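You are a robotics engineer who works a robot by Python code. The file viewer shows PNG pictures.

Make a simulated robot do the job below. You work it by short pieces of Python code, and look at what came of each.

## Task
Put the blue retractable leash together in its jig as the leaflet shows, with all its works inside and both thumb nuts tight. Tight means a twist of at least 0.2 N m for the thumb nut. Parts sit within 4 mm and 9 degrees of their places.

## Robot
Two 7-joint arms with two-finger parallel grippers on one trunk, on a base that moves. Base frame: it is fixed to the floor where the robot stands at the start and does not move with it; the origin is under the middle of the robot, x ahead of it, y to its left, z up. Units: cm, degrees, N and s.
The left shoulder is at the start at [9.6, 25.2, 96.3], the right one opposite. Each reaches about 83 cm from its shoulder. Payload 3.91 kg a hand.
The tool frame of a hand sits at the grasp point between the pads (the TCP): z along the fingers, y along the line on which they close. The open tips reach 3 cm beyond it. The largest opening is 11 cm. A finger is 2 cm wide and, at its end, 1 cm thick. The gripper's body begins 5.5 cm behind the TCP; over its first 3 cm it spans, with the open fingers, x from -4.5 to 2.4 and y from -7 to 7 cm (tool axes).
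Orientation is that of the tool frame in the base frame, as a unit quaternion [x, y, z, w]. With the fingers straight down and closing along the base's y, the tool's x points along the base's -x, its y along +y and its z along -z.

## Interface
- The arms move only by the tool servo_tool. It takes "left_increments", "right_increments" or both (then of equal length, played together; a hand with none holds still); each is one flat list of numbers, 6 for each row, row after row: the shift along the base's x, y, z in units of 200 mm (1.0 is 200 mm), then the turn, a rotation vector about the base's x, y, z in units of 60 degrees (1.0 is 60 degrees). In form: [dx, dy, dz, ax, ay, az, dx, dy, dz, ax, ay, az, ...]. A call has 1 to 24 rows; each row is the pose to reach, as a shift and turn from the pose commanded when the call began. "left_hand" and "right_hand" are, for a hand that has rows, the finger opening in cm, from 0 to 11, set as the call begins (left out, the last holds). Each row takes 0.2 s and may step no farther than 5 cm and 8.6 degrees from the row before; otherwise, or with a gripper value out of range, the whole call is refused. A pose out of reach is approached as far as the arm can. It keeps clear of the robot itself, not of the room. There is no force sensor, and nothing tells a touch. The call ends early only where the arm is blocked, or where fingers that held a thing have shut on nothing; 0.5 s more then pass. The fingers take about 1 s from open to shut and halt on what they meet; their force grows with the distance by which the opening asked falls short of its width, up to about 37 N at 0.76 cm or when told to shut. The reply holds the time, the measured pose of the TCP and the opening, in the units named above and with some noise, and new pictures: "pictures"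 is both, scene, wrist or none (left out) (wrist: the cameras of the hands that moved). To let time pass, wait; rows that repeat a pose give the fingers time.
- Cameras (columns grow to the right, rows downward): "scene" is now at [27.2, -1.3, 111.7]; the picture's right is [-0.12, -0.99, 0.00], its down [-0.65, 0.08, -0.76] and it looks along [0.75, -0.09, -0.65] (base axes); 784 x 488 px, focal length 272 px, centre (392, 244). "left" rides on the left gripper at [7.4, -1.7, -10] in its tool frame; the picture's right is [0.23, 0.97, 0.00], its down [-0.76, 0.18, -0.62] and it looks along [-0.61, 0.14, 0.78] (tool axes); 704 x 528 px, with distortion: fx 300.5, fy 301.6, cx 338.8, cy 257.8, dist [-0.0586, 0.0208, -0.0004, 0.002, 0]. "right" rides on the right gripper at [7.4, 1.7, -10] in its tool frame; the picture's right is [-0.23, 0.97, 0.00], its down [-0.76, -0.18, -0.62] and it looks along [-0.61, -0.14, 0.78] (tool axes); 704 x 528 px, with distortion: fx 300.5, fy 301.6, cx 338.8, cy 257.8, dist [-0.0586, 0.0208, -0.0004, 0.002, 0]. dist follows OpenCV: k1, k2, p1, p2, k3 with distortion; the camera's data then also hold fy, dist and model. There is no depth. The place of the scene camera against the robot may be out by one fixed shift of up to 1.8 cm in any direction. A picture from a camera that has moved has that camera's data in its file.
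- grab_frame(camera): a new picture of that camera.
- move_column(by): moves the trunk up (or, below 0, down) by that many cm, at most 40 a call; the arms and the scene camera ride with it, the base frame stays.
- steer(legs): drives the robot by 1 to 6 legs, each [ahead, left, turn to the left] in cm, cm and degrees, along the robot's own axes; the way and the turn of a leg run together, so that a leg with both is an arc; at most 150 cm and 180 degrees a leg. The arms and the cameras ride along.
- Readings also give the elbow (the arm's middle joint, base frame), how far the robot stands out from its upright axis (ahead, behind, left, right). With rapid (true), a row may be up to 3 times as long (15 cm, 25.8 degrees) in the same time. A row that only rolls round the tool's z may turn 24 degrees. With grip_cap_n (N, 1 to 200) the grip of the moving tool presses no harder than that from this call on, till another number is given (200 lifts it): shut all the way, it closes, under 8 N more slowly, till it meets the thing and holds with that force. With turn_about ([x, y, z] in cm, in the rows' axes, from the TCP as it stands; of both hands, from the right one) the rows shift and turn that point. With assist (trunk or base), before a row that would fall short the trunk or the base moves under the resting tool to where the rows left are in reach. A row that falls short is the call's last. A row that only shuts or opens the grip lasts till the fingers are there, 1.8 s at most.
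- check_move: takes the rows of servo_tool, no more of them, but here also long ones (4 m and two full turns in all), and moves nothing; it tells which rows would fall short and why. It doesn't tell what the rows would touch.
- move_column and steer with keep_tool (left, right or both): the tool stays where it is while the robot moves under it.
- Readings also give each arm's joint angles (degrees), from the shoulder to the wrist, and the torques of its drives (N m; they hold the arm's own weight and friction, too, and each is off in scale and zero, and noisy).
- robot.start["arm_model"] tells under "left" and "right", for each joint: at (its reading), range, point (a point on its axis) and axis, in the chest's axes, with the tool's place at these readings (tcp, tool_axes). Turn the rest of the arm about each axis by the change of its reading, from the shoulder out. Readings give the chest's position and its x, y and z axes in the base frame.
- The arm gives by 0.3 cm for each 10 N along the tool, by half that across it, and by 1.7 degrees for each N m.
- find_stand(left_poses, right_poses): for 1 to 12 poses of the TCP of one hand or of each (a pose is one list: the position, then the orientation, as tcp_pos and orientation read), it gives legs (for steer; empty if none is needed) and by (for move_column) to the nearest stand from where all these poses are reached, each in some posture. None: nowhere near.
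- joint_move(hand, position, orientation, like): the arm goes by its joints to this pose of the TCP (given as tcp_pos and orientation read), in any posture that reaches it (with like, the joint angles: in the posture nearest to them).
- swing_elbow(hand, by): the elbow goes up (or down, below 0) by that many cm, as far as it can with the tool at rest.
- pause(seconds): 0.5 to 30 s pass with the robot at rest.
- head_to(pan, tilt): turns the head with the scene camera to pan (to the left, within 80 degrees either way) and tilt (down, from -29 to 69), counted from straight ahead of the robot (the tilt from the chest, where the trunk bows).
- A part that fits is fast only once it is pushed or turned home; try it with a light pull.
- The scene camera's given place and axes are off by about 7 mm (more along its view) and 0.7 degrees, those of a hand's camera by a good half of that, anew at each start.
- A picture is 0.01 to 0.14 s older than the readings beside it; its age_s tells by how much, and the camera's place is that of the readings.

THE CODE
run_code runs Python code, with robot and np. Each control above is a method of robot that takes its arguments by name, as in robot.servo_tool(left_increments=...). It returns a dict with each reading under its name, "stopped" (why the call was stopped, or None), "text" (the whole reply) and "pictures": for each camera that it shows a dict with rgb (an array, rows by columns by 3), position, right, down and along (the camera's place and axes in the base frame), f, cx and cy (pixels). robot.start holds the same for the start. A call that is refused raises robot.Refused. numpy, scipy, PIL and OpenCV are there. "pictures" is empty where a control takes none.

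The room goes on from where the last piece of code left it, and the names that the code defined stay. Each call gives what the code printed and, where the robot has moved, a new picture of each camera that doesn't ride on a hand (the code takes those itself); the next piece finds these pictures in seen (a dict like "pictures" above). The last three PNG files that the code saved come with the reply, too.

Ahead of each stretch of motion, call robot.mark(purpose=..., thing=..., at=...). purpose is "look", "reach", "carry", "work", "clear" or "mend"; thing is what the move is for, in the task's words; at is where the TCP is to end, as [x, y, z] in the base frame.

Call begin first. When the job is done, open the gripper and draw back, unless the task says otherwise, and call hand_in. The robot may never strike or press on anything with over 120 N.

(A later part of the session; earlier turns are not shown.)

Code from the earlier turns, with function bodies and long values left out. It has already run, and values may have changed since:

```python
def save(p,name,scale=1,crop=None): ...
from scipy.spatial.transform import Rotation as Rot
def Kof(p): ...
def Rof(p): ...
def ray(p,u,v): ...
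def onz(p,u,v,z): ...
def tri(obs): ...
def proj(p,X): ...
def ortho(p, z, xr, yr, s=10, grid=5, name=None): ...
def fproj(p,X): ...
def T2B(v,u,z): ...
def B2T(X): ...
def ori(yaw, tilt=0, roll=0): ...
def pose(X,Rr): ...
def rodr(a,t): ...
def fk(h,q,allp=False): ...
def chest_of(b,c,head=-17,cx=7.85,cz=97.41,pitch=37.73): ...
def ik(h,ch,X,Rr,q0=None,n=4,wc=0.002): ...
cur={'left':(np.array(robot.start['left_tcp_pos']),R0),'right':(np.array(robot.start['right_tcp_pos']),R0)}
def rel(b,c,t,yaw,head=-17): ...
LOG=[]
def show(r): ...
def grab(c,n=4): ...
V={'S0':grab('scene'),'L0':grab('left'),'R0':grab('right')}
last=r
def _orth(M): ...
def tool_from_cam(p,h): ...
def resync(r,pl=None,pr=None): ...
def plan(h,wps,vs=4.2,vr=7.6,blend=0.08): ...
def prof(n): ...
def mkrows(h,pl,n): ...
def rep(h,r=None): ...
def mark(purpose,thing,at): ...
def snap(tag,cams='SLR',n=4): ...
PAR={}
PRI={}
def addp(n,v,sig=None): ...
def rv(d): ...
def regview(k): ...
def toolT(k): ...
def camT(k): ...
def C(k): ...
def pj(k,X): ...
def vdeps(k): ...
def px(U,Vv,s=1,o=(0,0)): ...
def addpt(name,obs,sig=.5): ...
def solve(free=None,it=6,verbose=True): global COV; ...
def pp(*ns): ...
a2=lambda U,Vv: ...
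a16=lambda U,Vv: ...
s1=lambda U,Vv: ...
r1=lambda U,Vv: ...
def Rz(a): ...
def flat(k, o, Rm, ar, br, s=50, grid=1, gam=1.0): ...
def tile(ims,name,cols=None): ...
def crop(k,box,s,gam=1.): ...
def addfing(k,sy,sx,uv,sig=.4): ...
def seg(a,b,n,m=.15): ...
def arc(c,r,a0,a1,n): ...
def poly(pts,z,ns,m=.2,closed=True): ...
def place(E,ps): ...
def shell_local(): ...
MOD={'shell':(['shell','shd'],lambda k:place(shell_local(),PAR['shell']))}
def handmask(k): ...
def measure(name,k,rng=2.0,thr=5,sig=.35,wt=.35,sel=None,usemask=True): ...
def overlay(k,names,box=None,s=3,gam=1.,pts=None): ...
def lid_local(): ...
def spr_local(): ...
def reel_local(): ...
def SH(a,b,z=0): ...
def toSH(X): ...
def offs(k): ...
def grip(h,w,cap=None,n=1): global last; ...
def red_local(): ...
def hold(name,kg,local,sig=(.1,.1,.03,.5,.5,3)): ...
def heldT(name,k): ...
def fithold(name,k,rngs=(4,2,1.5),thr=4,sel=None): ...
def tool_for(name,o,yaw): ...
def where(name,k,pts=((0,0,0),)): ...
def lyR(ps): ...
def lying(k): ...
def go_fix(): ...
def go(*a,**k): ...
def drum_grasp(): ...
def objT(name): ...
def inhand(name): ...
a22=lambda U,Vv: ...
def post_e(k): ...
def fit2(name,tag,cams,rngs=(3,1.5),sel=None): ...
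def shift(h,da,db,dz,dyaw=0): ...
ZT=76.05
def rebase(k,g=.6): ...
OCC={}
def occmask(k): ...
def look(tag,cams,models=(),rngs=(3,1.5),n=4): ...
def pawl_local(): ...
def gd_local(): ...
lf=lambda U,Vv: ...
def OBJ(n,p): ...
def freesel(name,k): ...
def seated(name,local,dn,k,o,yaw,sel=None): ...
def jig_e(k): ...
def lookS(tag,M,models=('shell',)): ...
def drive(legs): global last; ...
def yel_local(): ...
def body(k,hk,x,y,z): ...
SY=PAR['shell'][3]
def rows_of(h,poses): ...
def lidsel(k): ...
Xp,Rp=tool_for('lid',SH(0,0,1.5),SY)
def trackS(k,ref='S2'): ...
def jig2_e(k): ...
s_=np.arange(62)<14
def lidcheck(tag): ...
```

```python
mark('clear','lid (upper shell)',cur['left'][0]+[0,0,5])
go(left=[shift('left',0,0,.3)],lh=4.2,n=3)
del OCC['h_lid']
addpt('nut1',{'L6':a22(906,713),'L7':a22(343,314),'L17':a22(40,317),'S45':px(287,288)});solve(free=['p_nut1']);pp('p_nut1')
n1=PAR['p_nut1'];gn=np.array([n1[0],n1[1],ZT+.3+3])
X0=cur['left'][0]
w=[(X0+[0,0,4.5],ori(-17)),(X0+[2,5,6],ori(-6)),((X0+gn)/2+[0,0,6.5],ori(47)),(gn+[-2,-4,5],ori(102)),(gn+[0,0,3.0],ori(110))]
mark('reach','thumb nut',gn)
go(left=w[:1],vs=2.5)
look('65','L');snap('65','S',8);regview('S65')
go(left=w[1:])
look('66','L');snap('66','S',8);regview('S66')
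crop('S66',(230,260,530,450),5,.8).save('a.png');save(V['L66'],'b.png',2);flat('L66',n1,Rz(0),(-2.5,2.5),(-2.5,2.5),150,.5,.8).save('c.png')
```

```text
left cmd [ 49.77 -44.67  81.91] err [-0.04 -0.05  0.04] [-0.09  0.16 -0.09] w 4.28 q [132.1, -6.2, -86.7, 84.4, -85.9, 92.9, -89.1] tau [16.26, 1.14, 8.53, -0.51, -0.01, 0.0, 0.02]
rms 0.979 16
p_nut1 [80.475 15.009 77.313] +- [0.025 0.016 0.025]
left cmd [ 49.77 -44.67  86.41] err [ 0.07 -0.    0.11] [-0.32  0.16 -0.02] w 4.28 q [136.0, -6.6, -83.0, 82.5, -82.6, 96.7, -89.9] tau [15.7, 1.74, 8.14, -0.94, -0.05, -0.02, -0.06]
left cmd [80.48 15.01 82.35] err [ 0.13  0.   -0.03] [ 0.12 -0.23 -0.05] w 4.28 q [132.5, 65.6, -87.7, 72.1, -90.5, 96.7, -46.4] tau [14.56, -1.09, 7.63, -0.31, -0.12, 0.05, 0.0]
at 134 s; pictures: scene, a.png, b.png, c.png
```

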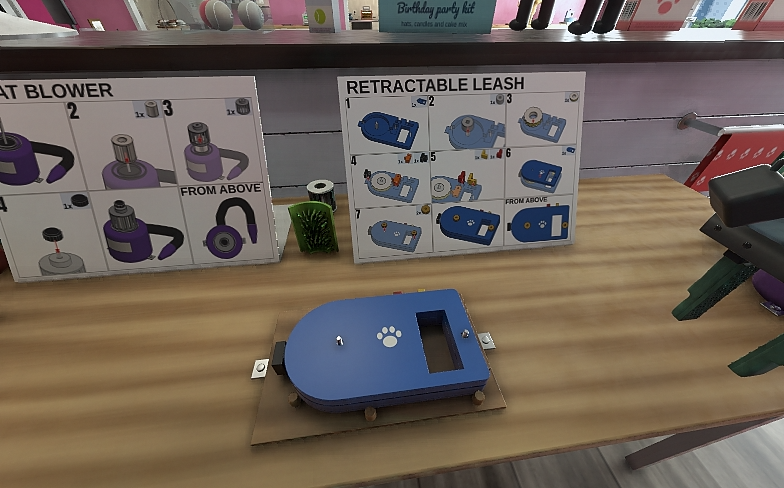

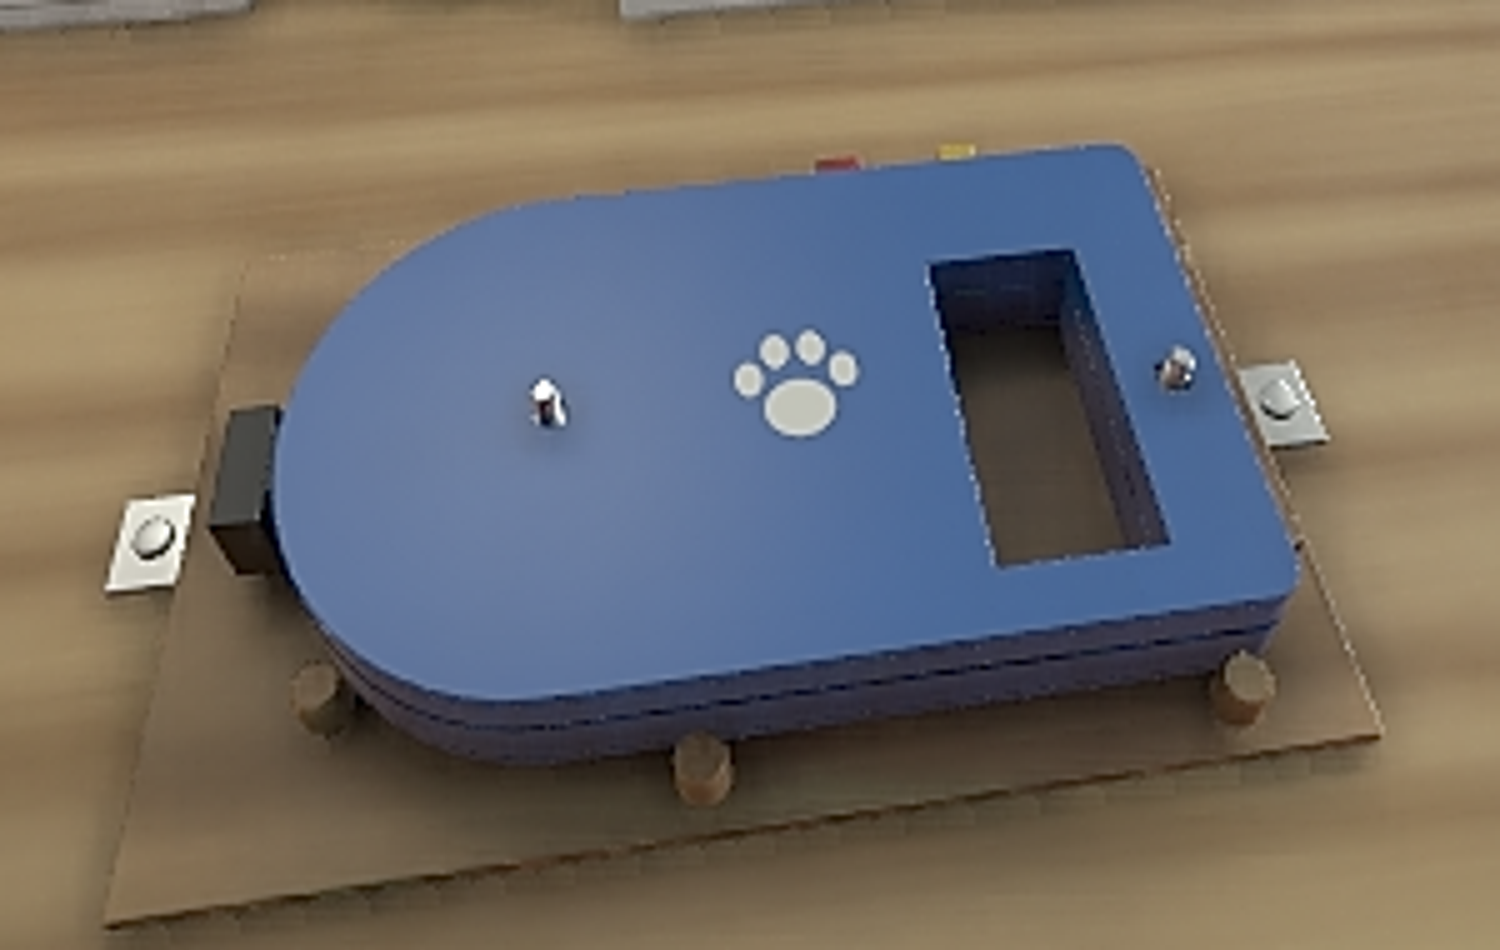

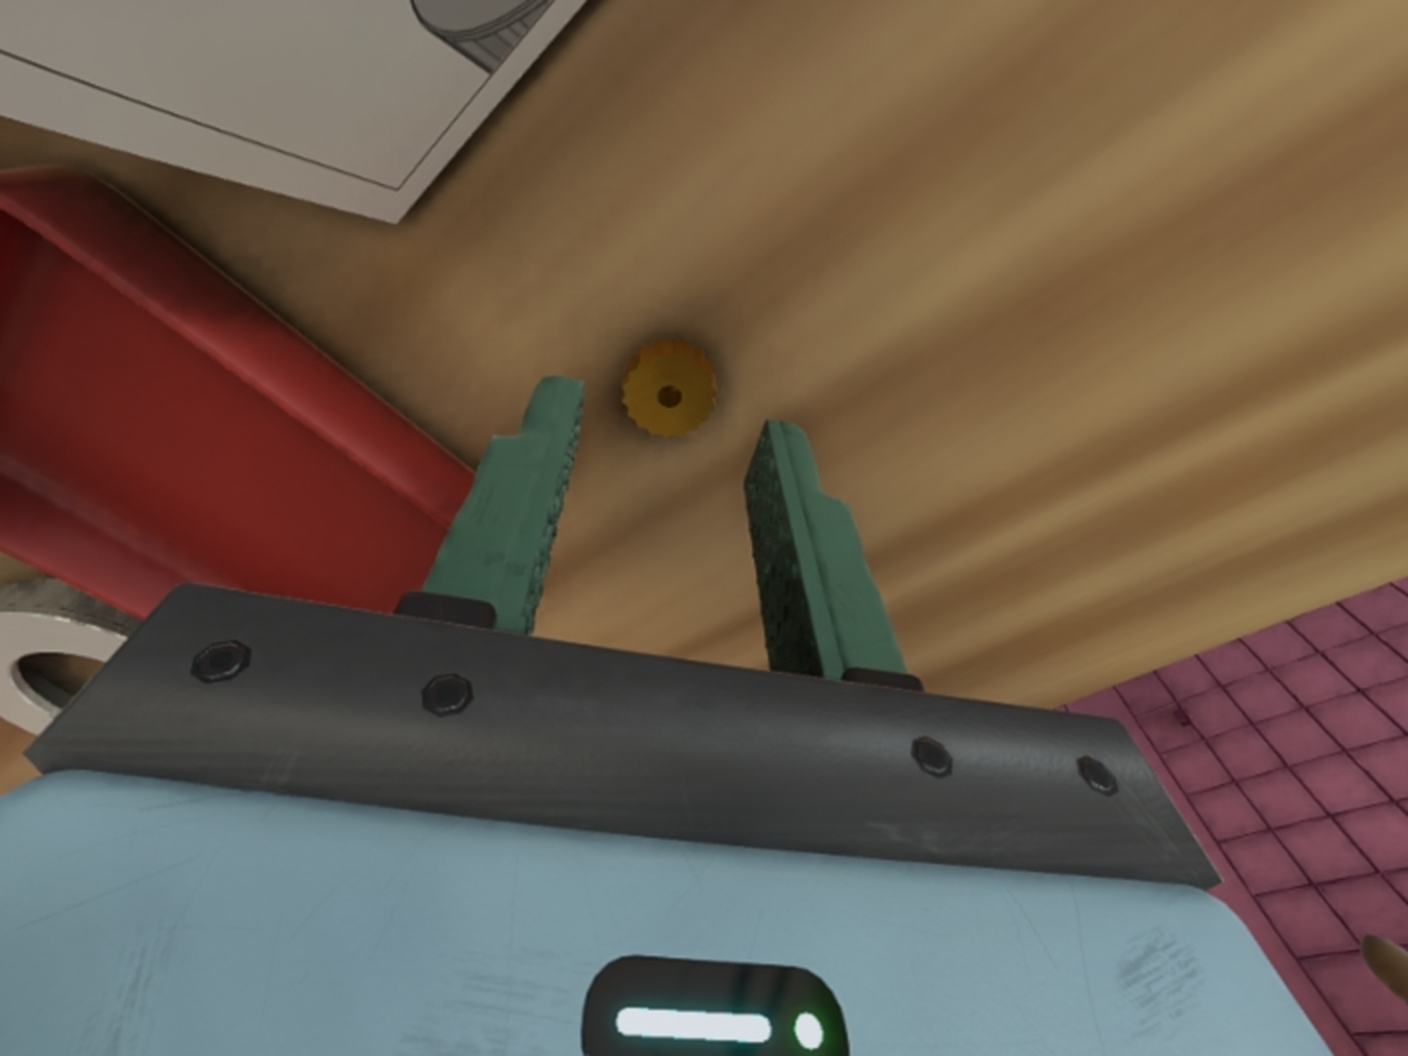

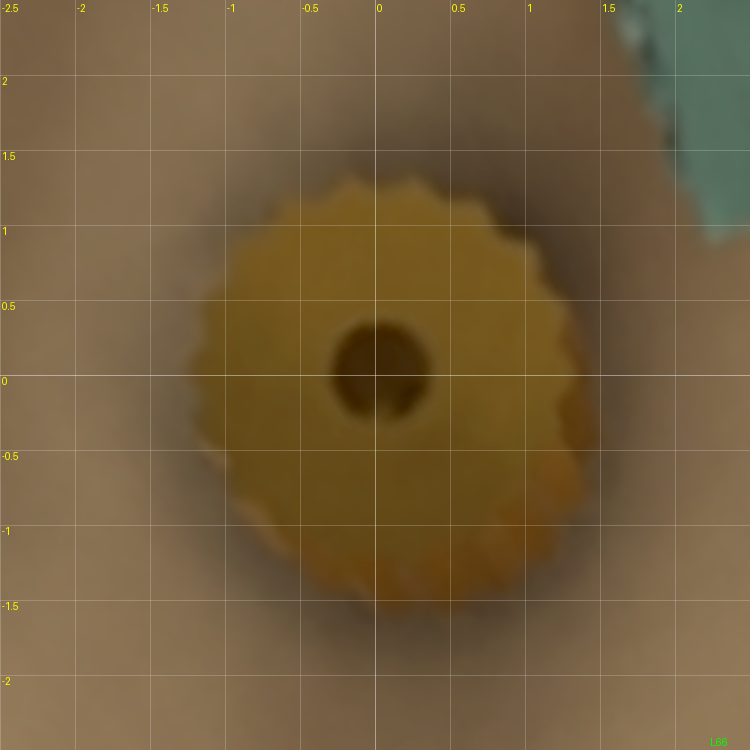

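```python
OCC.clear()
for k in ['S65','S66']: trackS(k)
V['L65'].pop('mask',None)
addp('lid2',[*SH(-.03,0,1.58),SY],[1,1,.1,3]);MOD['lid2']=(['lid2'],lambda k:place(lid_local(),PAR['lid2']))
lsel=np.arange(len(lid_local()))<len(lid_local())-10
V['L64'].pop('mask',None)
for rng in (2.5,1.5):
    measure('lid2','S66',rng,sel=lsel)
    for k in ['L64','L65']: measure('lid2',k,rng,sel=lsel);measure('jig2',k,rng,sel=s_,usemask=False)
    solve(free=['lid2','v_L65','v_L64'])
print(toSH(PAR['lid2'][:3]),PAR['lid2'][3]-SY)
def zoomat(k,X,r=12,s=20,gam=.7,pts=None):
    u,v=pj(k,X)[0];return overlay(k,[],(int(u-r),int(v-r),int(u+r),int(v+r)),s,gam,pts=[X] if pts is None else pts)
t1=OBJ('lid2',[0,0,1.0]);t2=OBJ('lid2',[15.2,-1,1.0])
tile([zoomat(k,t) for t in (t1,t2) for k in ['L64','L65','S66']],'a.png',3)
addp('nut',[*n1,0],[1,1,.03,.01]);addp('nutd',[.335],.05)
def nut_local(): return arc([0,0,0],PAR['nutd'][0],0,337.5,16)
MOD['nut']=(['nut','nutd'],lambda k:place(nut_local(),PAR['nut']))
for rng in (2,1.5): measure('nut','L66',rng,usemask=False,wt=.7);solve(free=['nut','nutd'])
pp('nut','nutd');rebase('L66',1)
gn=np.array([*PAR['nut'][:2],PAR['nut'][2]+2.0])
go(left=[(gn,ori(120))],vs=1.3)
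look('67','L')
for rng in (3,2,1.5): measure('nut','L67',rng,usemask=False,wt=.7);solve(free=['nut','nutd','v_L66','v_L67'],verbose=False)
X,Rm=toolT('L67');print(Rm.T@(PAR['nut'][:3]-X),offs('L67'));pp('nut','nutd')
overlay('L67',['nut'],(250,150,430,280),7,.7).save('b.png')
```

```text
tracked [1 1 0 1 1 0 0 0 1 1 0 1] 0.55
tracked [1 1 0 1 1 0 0 0 1 0 0 1] 0.58
rms 0.949 226
rms 0.911 247
[-0.052  0.024  1.558] 0.06985065857222139
rms 0.344 16
rms 0.246 16
nut [80.51  15.035 77.313  0.   ] +- [0.012 0.016 0.03  0.01 ]
nutd [0.324] +- [0.006]
left cmd [80.51 15.04 79.31] err [-0.1  -0.05  0.01] [-0.06 -0.1  -0.26] w 4.28 q [129.1, 66.2, -88.0, 72.6, -90.4, 93.1, -36.9] tau [13.99, -0.5, 7.86, 0.17, -0.03, -0.13, -0.09]
[-0.003 -0.022  1.996] (array([-0.068,  0.028, -0.002]), array([-0.077, -0.094, -0.301]))
nut [80.463 15.074 77.316  0.   ] +- [0.039 0.042 0.03  0.01 ]
nutd [0.325] +- [0.004]
at 135 s; pictures: scene, a.png, b.png
```

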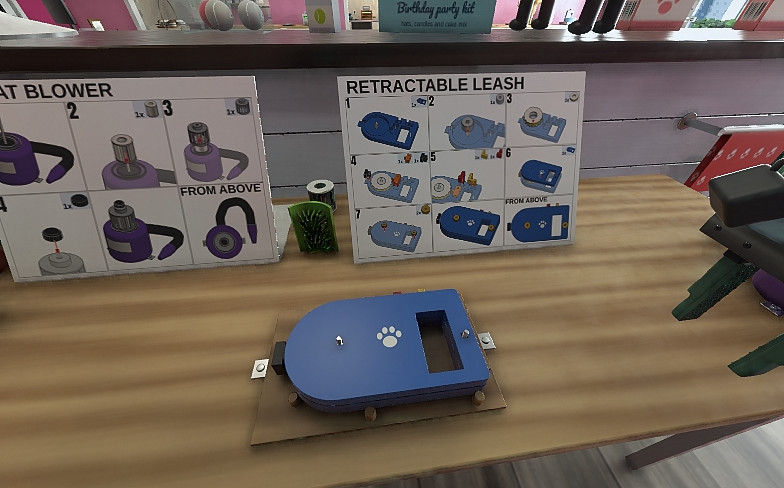

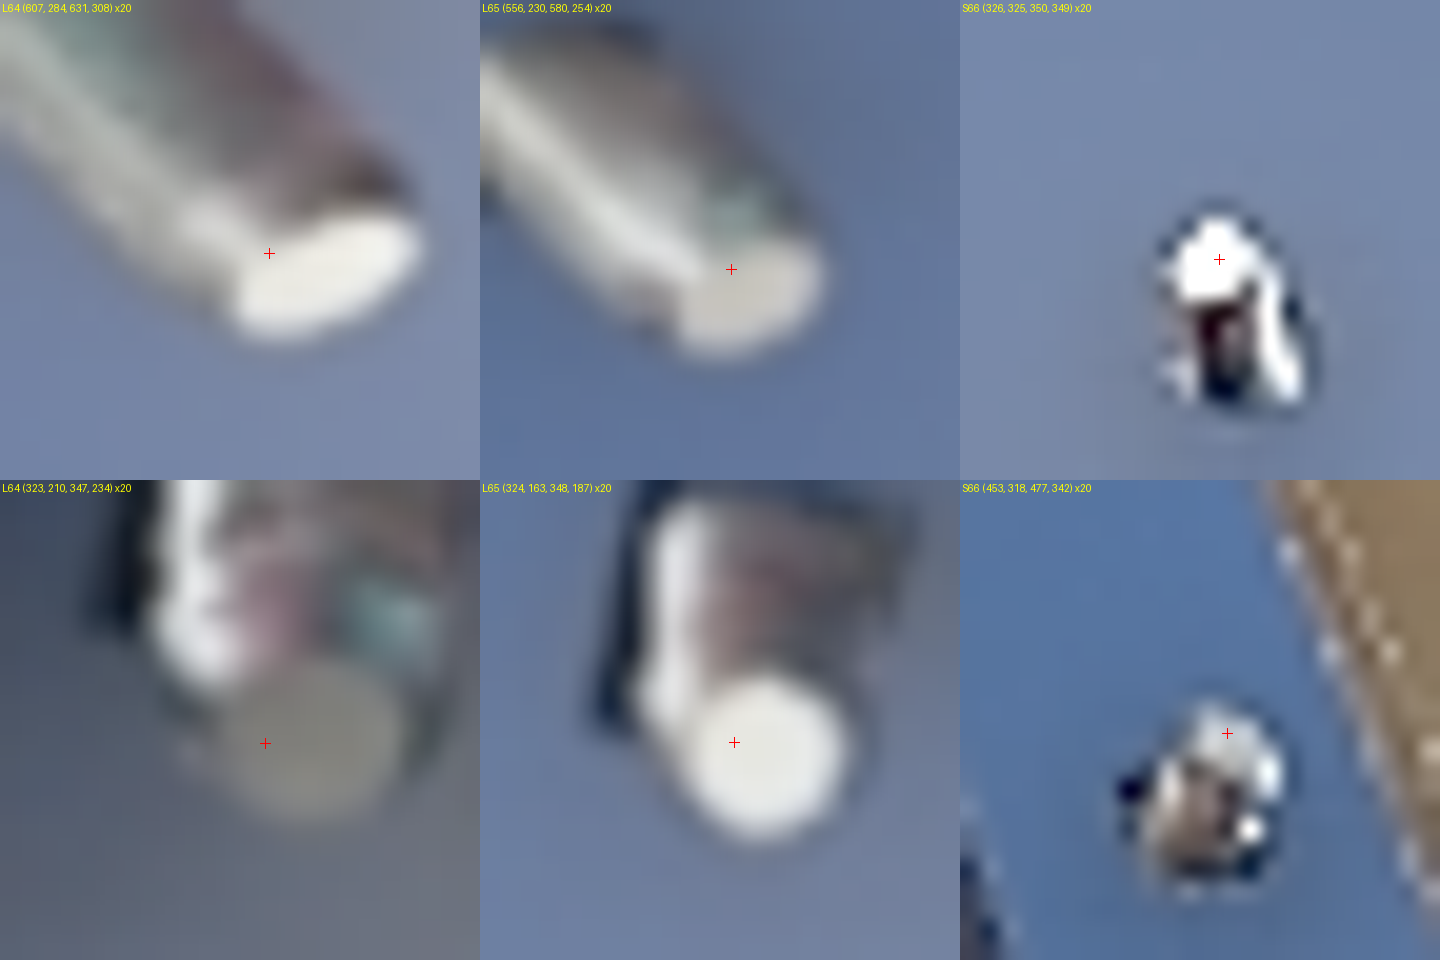

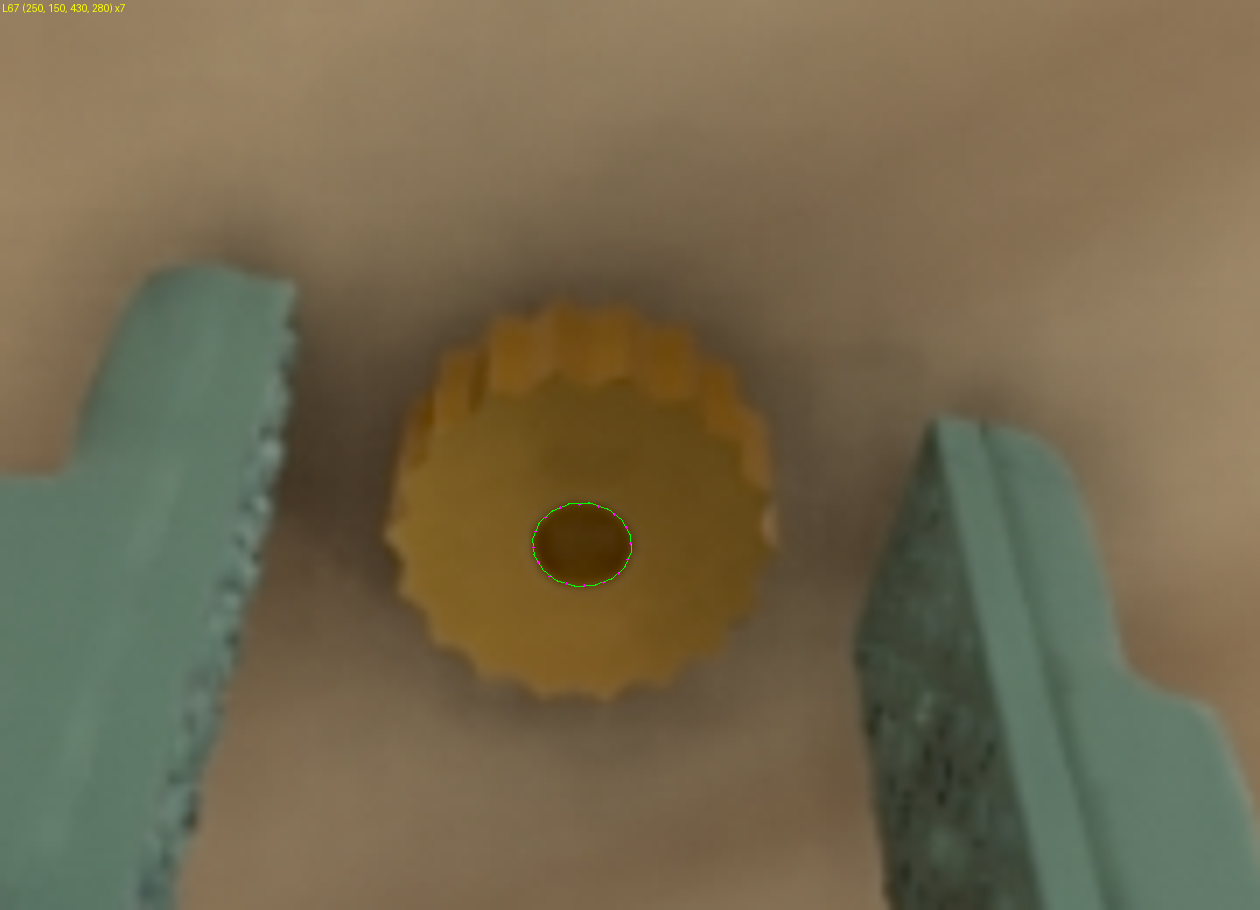

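```python
addpt('t1',{'L64':px(326,275,20,(607,284)),'L65':px(269,295,20,(556,230)),'S66':px(256,262,20,(326,325))},.3)
addpt('t2',{'L64':px(312,260,20,(323,210)),'L65':px(285,278,20,(324,163)),'S66':px(264,258,20,(453,318))},.3)
for n in ['p_t1','p_t2']: PRI[n][0][2]=PAR['shell'][2]+2.58;PRI[n][1][2]=.03
solve(free=['p_t1','p_t2']);T1=PAR['p_t1'].copy();T2=PAR['p_t2'].copy();print(toSH(T1),toSH(T2))
top=onz(C('L67'),*px(562,374,7,(250,150)),PAR['nut'][2])
print([(h,(pj('L67',top-[0,0,h])[0]+.5-[250,150])*7) for h in (1.0,1.2,1.3,1.4)])
grip('left',0,n=2)
look('68','L')
hold('nut','L67',nut_local,(.15,.15,.02,.05,.05,.01));fithold('nut','L68');print(inhand('nut')[0])
rebase('L67')
def nutpose(o,yaw):
    Rr=ori(yaw);return np.array(o)-Rr.apply(inhand('nut')[0]),Rr
Xp,Rp=nutpose(T2+[0,0,1.25+.6],232)
X0=cur['left'][0]
w=[(X0+[0,0,3.5],ori(121)),(X0+[-4,-6,7],ori(132)),(Xp+[2,4,2.2],ori(226)),(Xp+[0,0,1.5],Rp),(Xp,Rp)]
print(robot.check_move(left_increments=rows_of('left',w+[(Xp-[0,0,1],ori(y)) for y in range(232,-101,-30)]))['text'])
```

```text
rms 1.456 12
[-0.114  0.047  2.599] [15.067 -0.995  2.583]
[(1.0, array([565.946, 301.774])), (1.2, array([566.684, 288.305])), (1.3, array([567.047, 281.683])), (1.4, array([567.407, 275.135]))]
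left cmd [80.51 15.04 79.31] err [-0.1  -0.05 -0.  ] [-0.06 -0.1  -0.1 ] w 2.5 q [129.0, 66.2, -87.9, 72.6, -90.4, 93.1, -36.6] tau [14.09, -0.41, 7.8, -0.16, -0.03, -0.07, -0.03]
held nut 16 rms 0.25 [-0.01   0.035 -0.001 -0.    -0.     0.   ] +- [0.015 0.008 0.02  0.05  0.05  0.01 ]
[-0.013  0.013  1.995]
every row is in reach
at 136 s; pictures: scene
```

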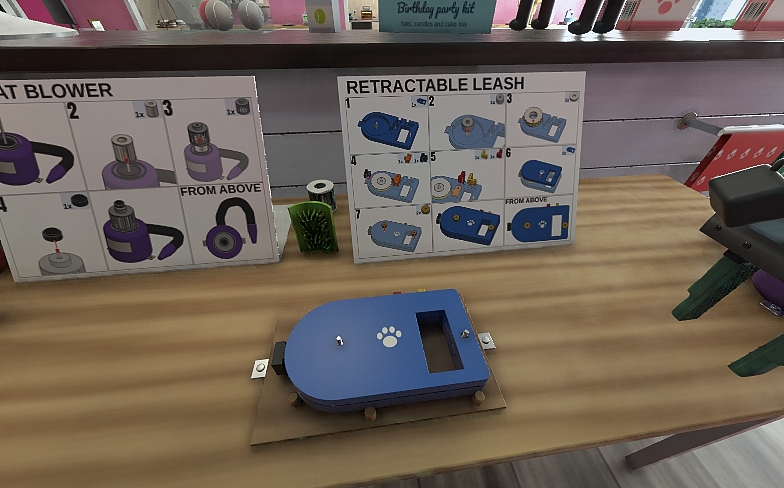

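```python
mark('carry','thumb nut',Xp-[0,0,.8])
go(left=w,vs=3.8)
OCC['h_nutbody']=1.2
MOD['h_nutbody']=([],lambda k:arc(heldT(NUT,k)[0],1.35,0,340,18));NUT='nut'
def nutcheck(tag,T,pic=True):
    k='L'+tag;look(tag,'L')
    for rng in (3,1.5):
        n=measure('lid2',k,rng,sel=lsel);solve(free=['v_'+k],verbose=False)
    fithold(NUT,k,rngs=(3,1.5))
    o,A=heldT(NUT,k);d=Rz(SY).T@(o-T)
    print('nut top - stud tip (a,b,z)',d.round(3),'edges',n,COV['d_'+NUT][:3].round(3),'offs',offs(k))
    if pic:
        overlay(k,['lid2','h_'+NUT],(130,60,560,330),3.5,.7,pts=[T]).save('a.png')
        snap(tag,'S');regview('S'+tag);zoomat('S'+tag,T,45,10,.7).save('b.png')
    return d
d=nutcheck('69',T2)
```

```text
left cmd [ 48.74 -44.37  85.05] err [-0.05 -0.16 -0.17] [-0.26 -0.25 -0.05] w 2.5 q [141.7, -6.2, -91.3, 85.5, -76.2, 88.2, 160.3] tau [15.6, 2.82, 8.35, -1.8, -0.12, -0.08, -0.01]
held nut 16 rms 0.54 [-0.002  0.036  0.003  0.     0.001 -0.   ] +- [0.015 0.009 0.02  0.05  0.05  0.01 ]
nut top - stud tip (a,b,z) [ 0.028 -0.092  1.799] edges 55 [0.015 0.009 0.02 ] offs (array([-0.11 ,  0.002, -0.047]), array([-0.222, -0.23 , -0.047]))
at 141 s; pictures: scene, a.png, b.png
```

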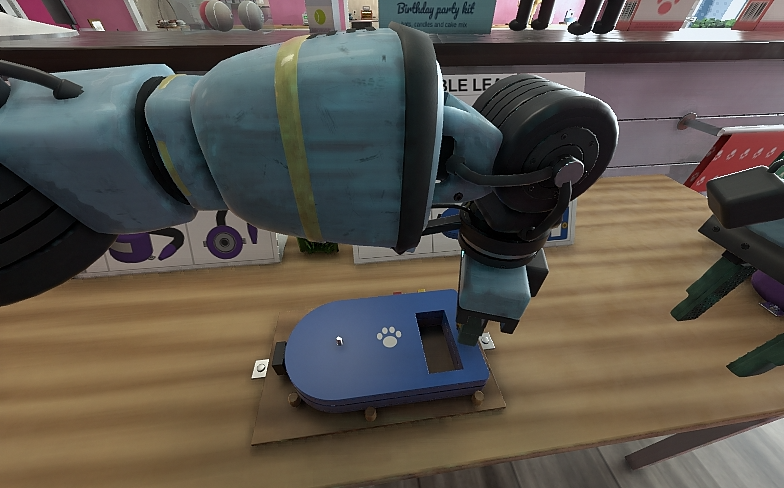

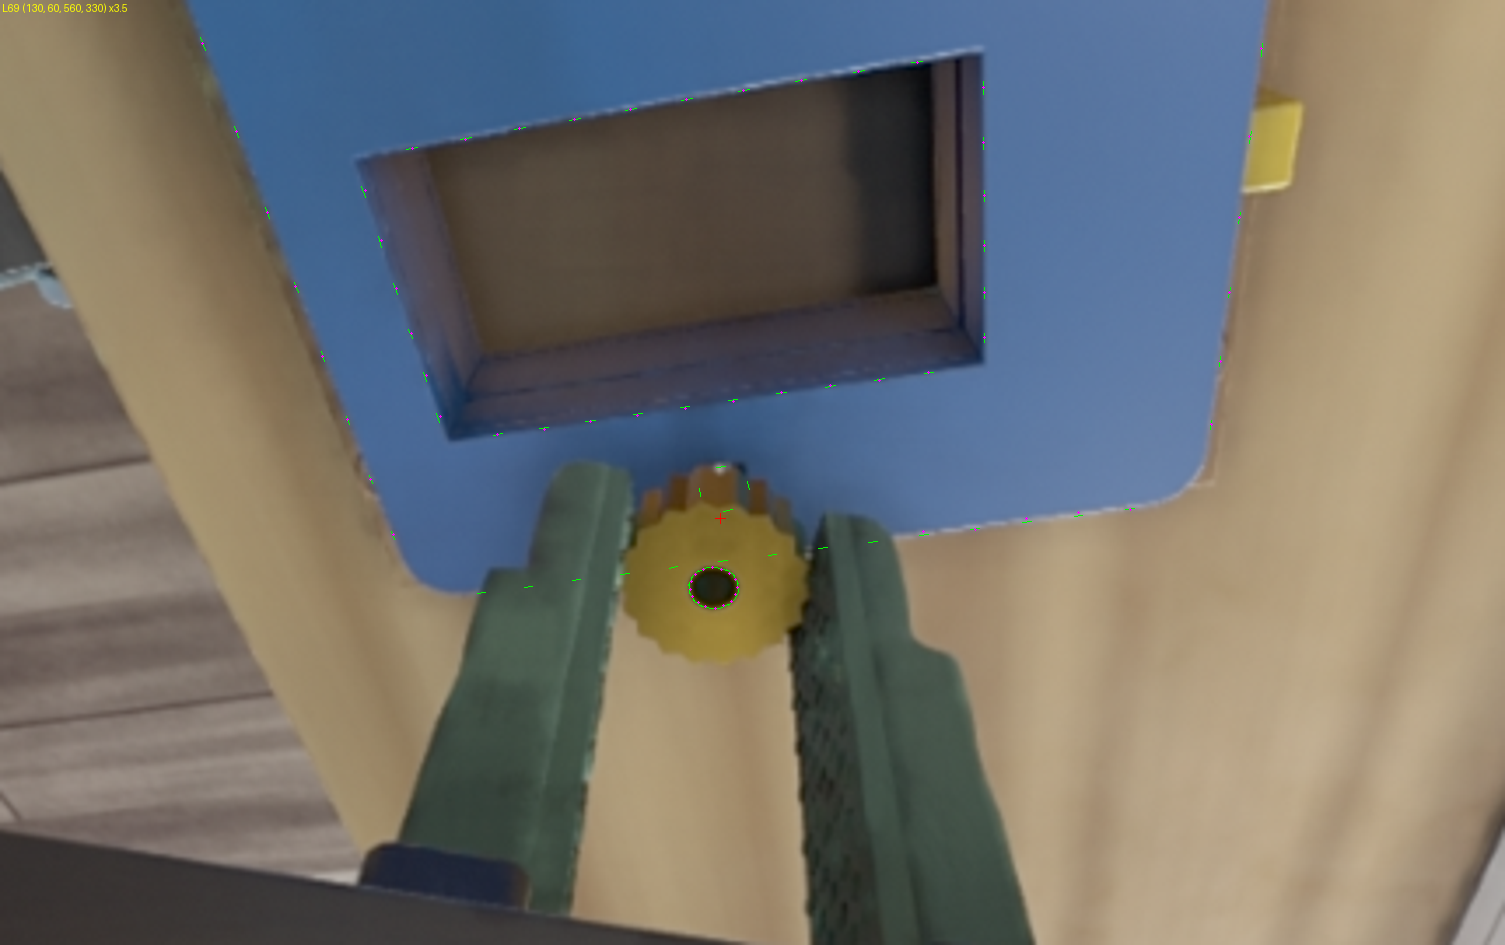

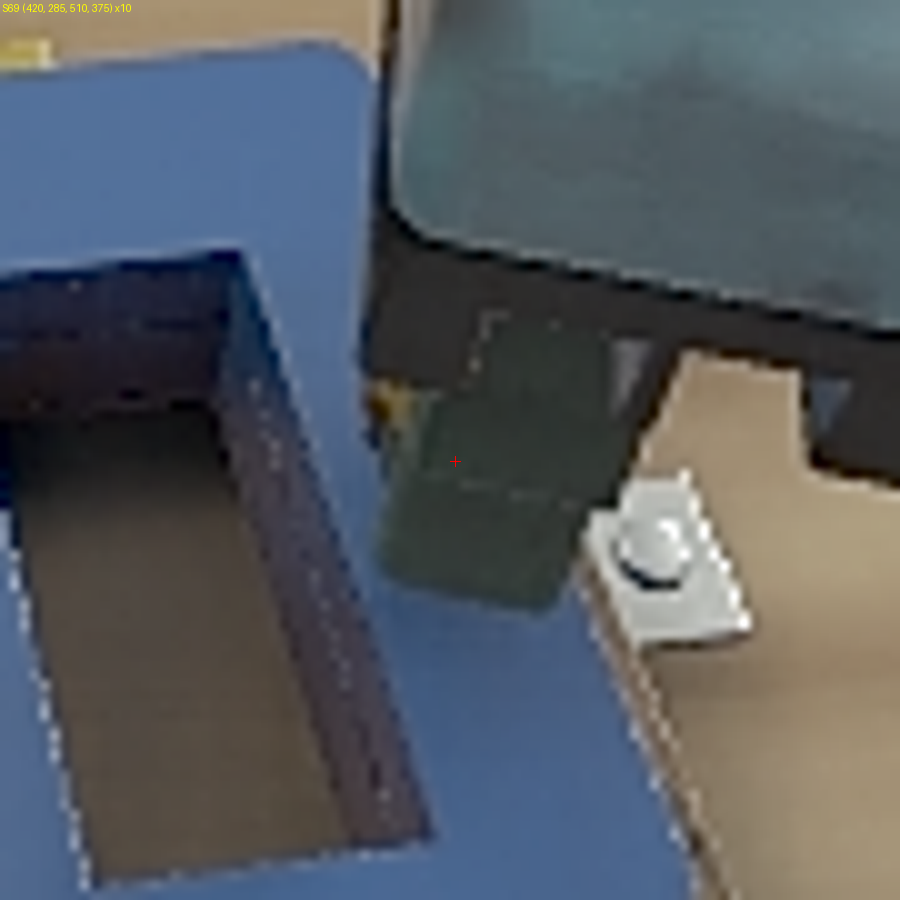

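```python
go(left=[shift('left',-.015,.07,-.2),shift('left',-.015,.07,-.85)],vs=.3)
d=nutcheck('70',T2)
```

```text
left cmd [ 48.81 -44.38  84.2 ] err [-0.04  0.01  0.02] [-0.26 -0.25 -0.05] w 2.5 q [141.0, -6.1, -91.9, 85.8, -76.9, 87.6, 160.3] tau [15.11, 2.33, 7.74, -2.04, -0.2, 0.21, -0.02]
held nut 16 rms 0.31 [ 0.     0.038  0.001  0.     0.001 -0.   ] +- [0.015 0.008 0.02  0.05  0.05  0.01 ]
nut top - stud tip (a,b,z) [ 0.    -0.014  1.028] edges 52 [0.015 0.008 0.02 ] offs (array([-0.102,  0.013,  0.03 ]), array([-0.283, -0.243, -0.098]))
at 142 s; pictures: scene, a.png, b.png
```

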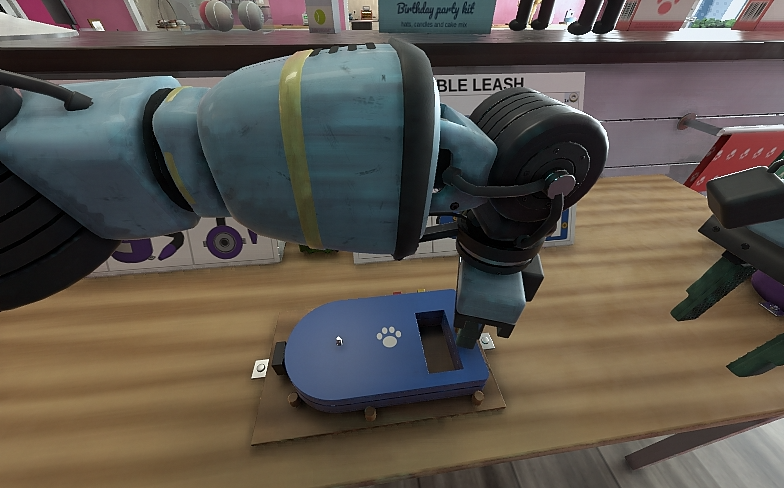

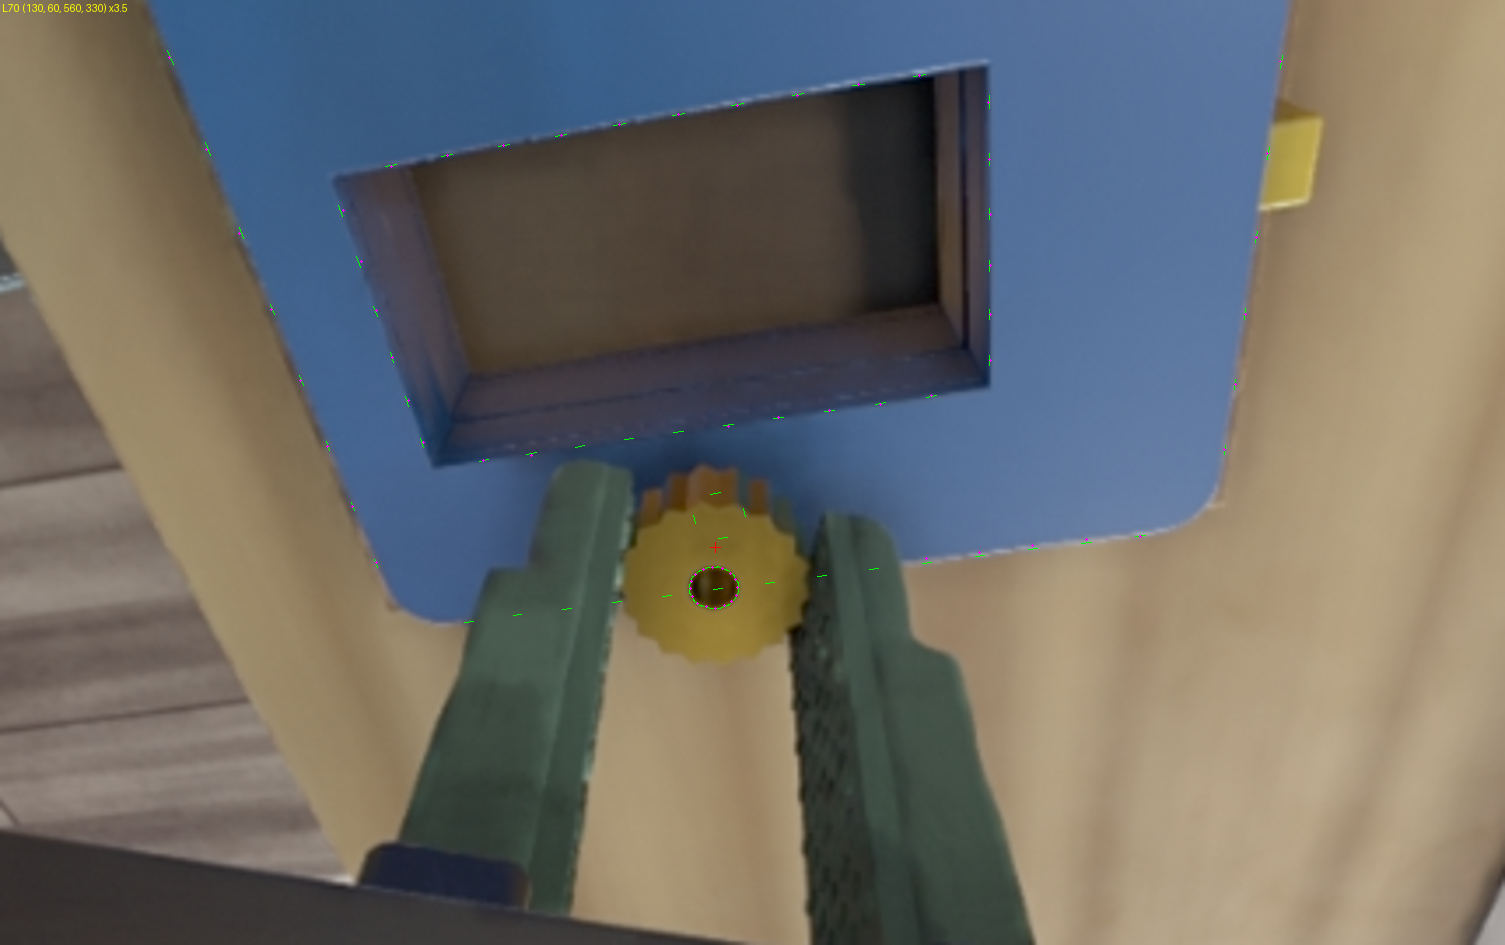

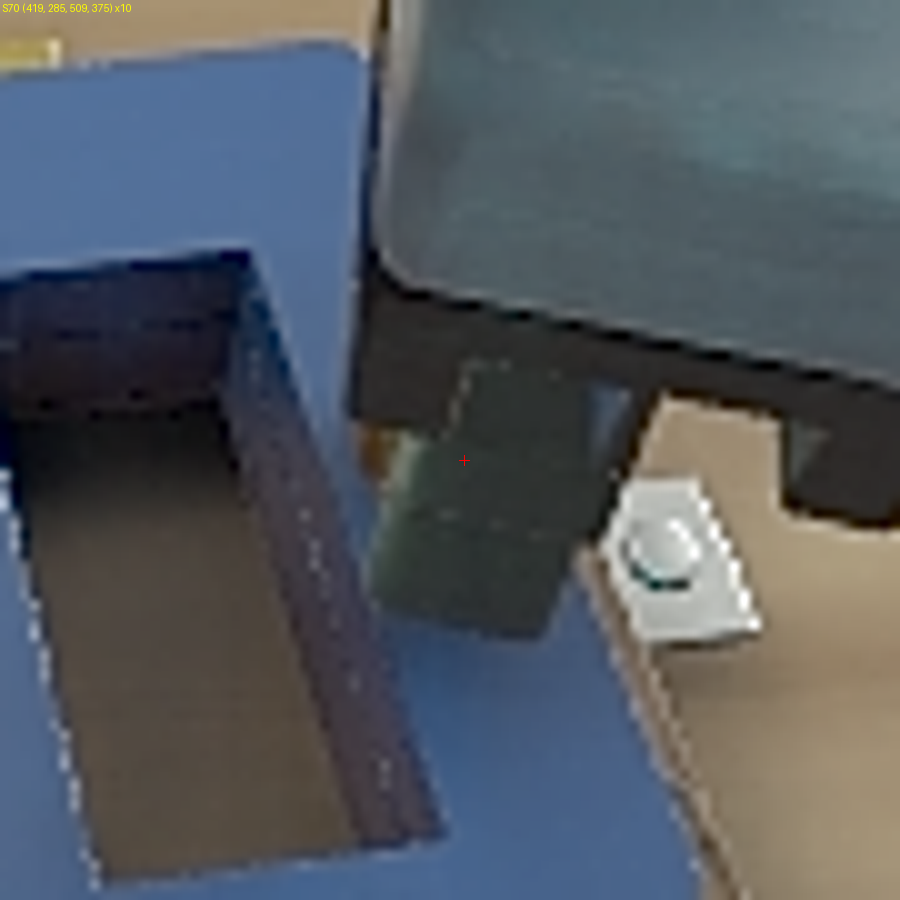

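```python
def screw(h,ang,dz=0,step=8.0,da=0,db=0,ramp=True,**kw):
    global last
    X0,Rc=cur[h];ax=Rc.apply([0,0,1]);n=1
    while (prof(n)[1] if ramp else 1/n)*abs(ang)>step:n+=1
    ts=prof(n)[0] if ramp else np.arange(1,n+1)/n
    dv=Rz(SY)@np.array([da,db,dz]);rows=[]
    for t in ts: rows+=list(dv*t/20)+list(ax*ang*t/60)
    r=robot.servo_tool(**{h+'_increments':[float(a) for a in rows]},**kw);last=r
    cur[h]=(X0+dv,Rot.from_rotvec(ax*ang,degrees=True)*Rc);r['cmd']=dict(cur);LOG.append(r)
    rep(h)
    if r['stopped']:
        print(r['text']);cur[h]=(np.array(r[h+'_tcp_pos']),Rot.from_quat(r[h+'_orientation']));r['cmd']=dict(cur)
    return r
mark('work','thumb nut',T2+[0,0,2.2])
screw('left',90,-.15)
d=nutcheck('71',T2)
```

```text
left cmd [ 48.81 -44.38  84.05] err [0.02 0.04 0.05] [-0.04 -0.11 -0.07] w 2.5 q [136.4, -6.2, -87.3, 85.7, -81.6, 92.3, 71.2] tau [15.37, 1.11, 8.6, -1.26, -0.13, 0.06, -0.07]
held nut 16 rms 0.36 [-0.003  0.035  0.002  0.     0.001 -0.   ] +- [0.015 0.008 0.02  0.05  0.05  0.01 ]
nut top - stud tip (a,b,z) [-0.041 -0.053  0.889] edges 44 [0.015 0.008 0.02 ] offs (array([-0.097,  0.049,  0.042]), array([-0.03 , -0.083, -0.007]))
at 145 s; pictures: scene, a.png, b.png
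```

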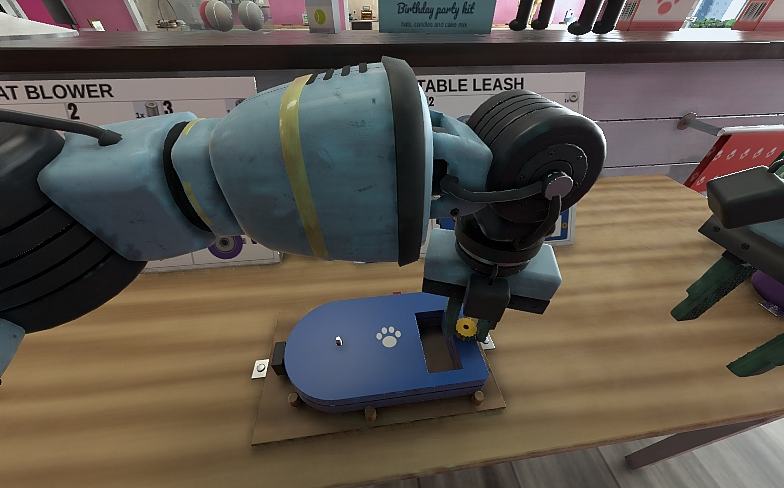

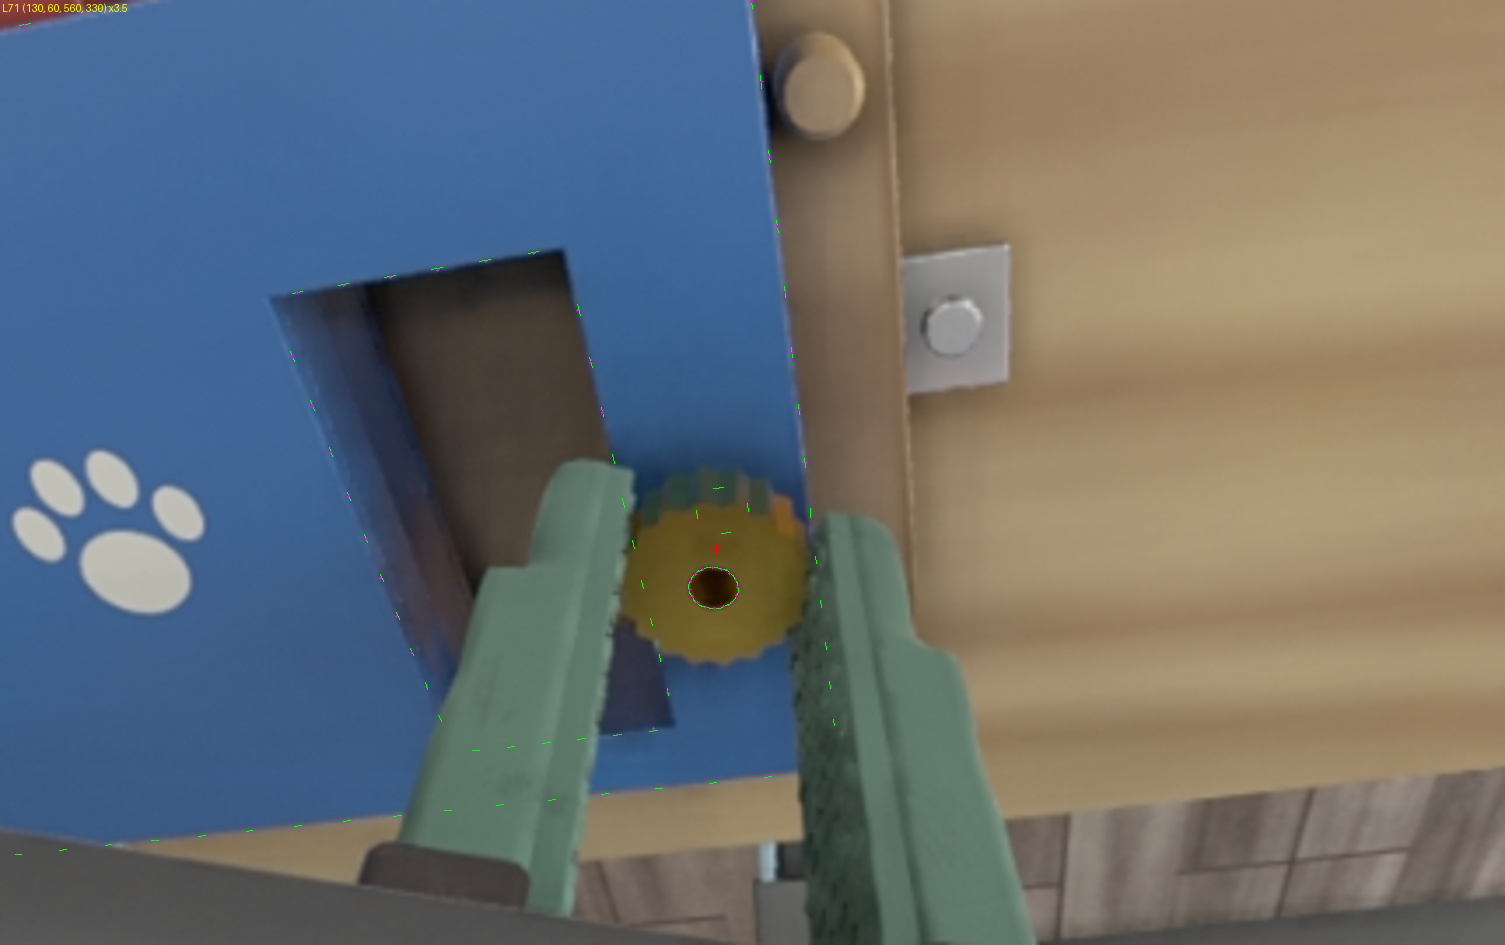

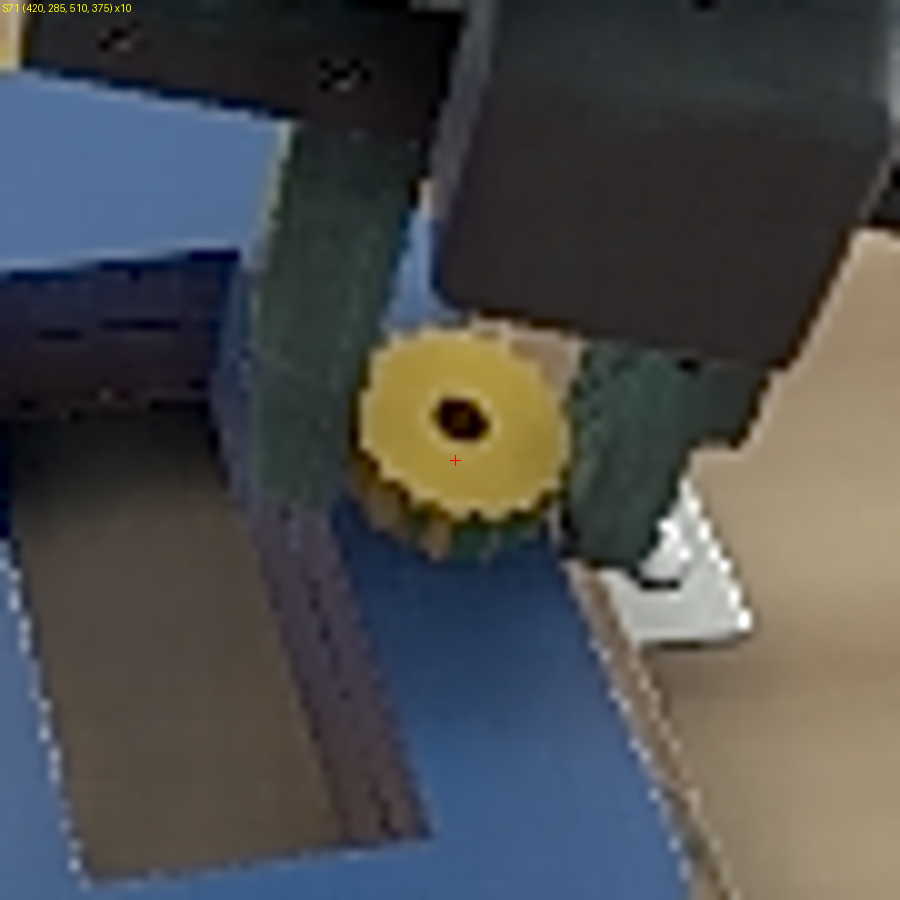

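```python
screw('left',120,-.25,da=.015,db=.02)
d=nutcheck('72',T2)
```

```text
left cmd [ 48.83 -44.4   83.8 ] err [-0.11  0.04 -0.06] [-0.23 -0.04  0.04] w 2.5 q [132.5, -6.4, -83.7, 85.8, -85.8, 96.0, -48.2] tau [15.47, 0.53, 8.47, -1.12, -0.16, 0.04, -0.11]
held nut 16 rms 0.72 [-0.004  0.035  0.003  0.     0.001 -0.   ] +- [0.016 0.009 0.02  0.05  0.05  0.01 ]
nut top - stud tip (a,b,z) [ 0.018 -0.004  0.604] edges 32 [0.016 0.009 0.02 ] offs (array([-0.095, -0.019,  0.009]), array([-0.133, -0.025,  0.088]))
at 149 s; pictures: scene, a.png, b.png
```

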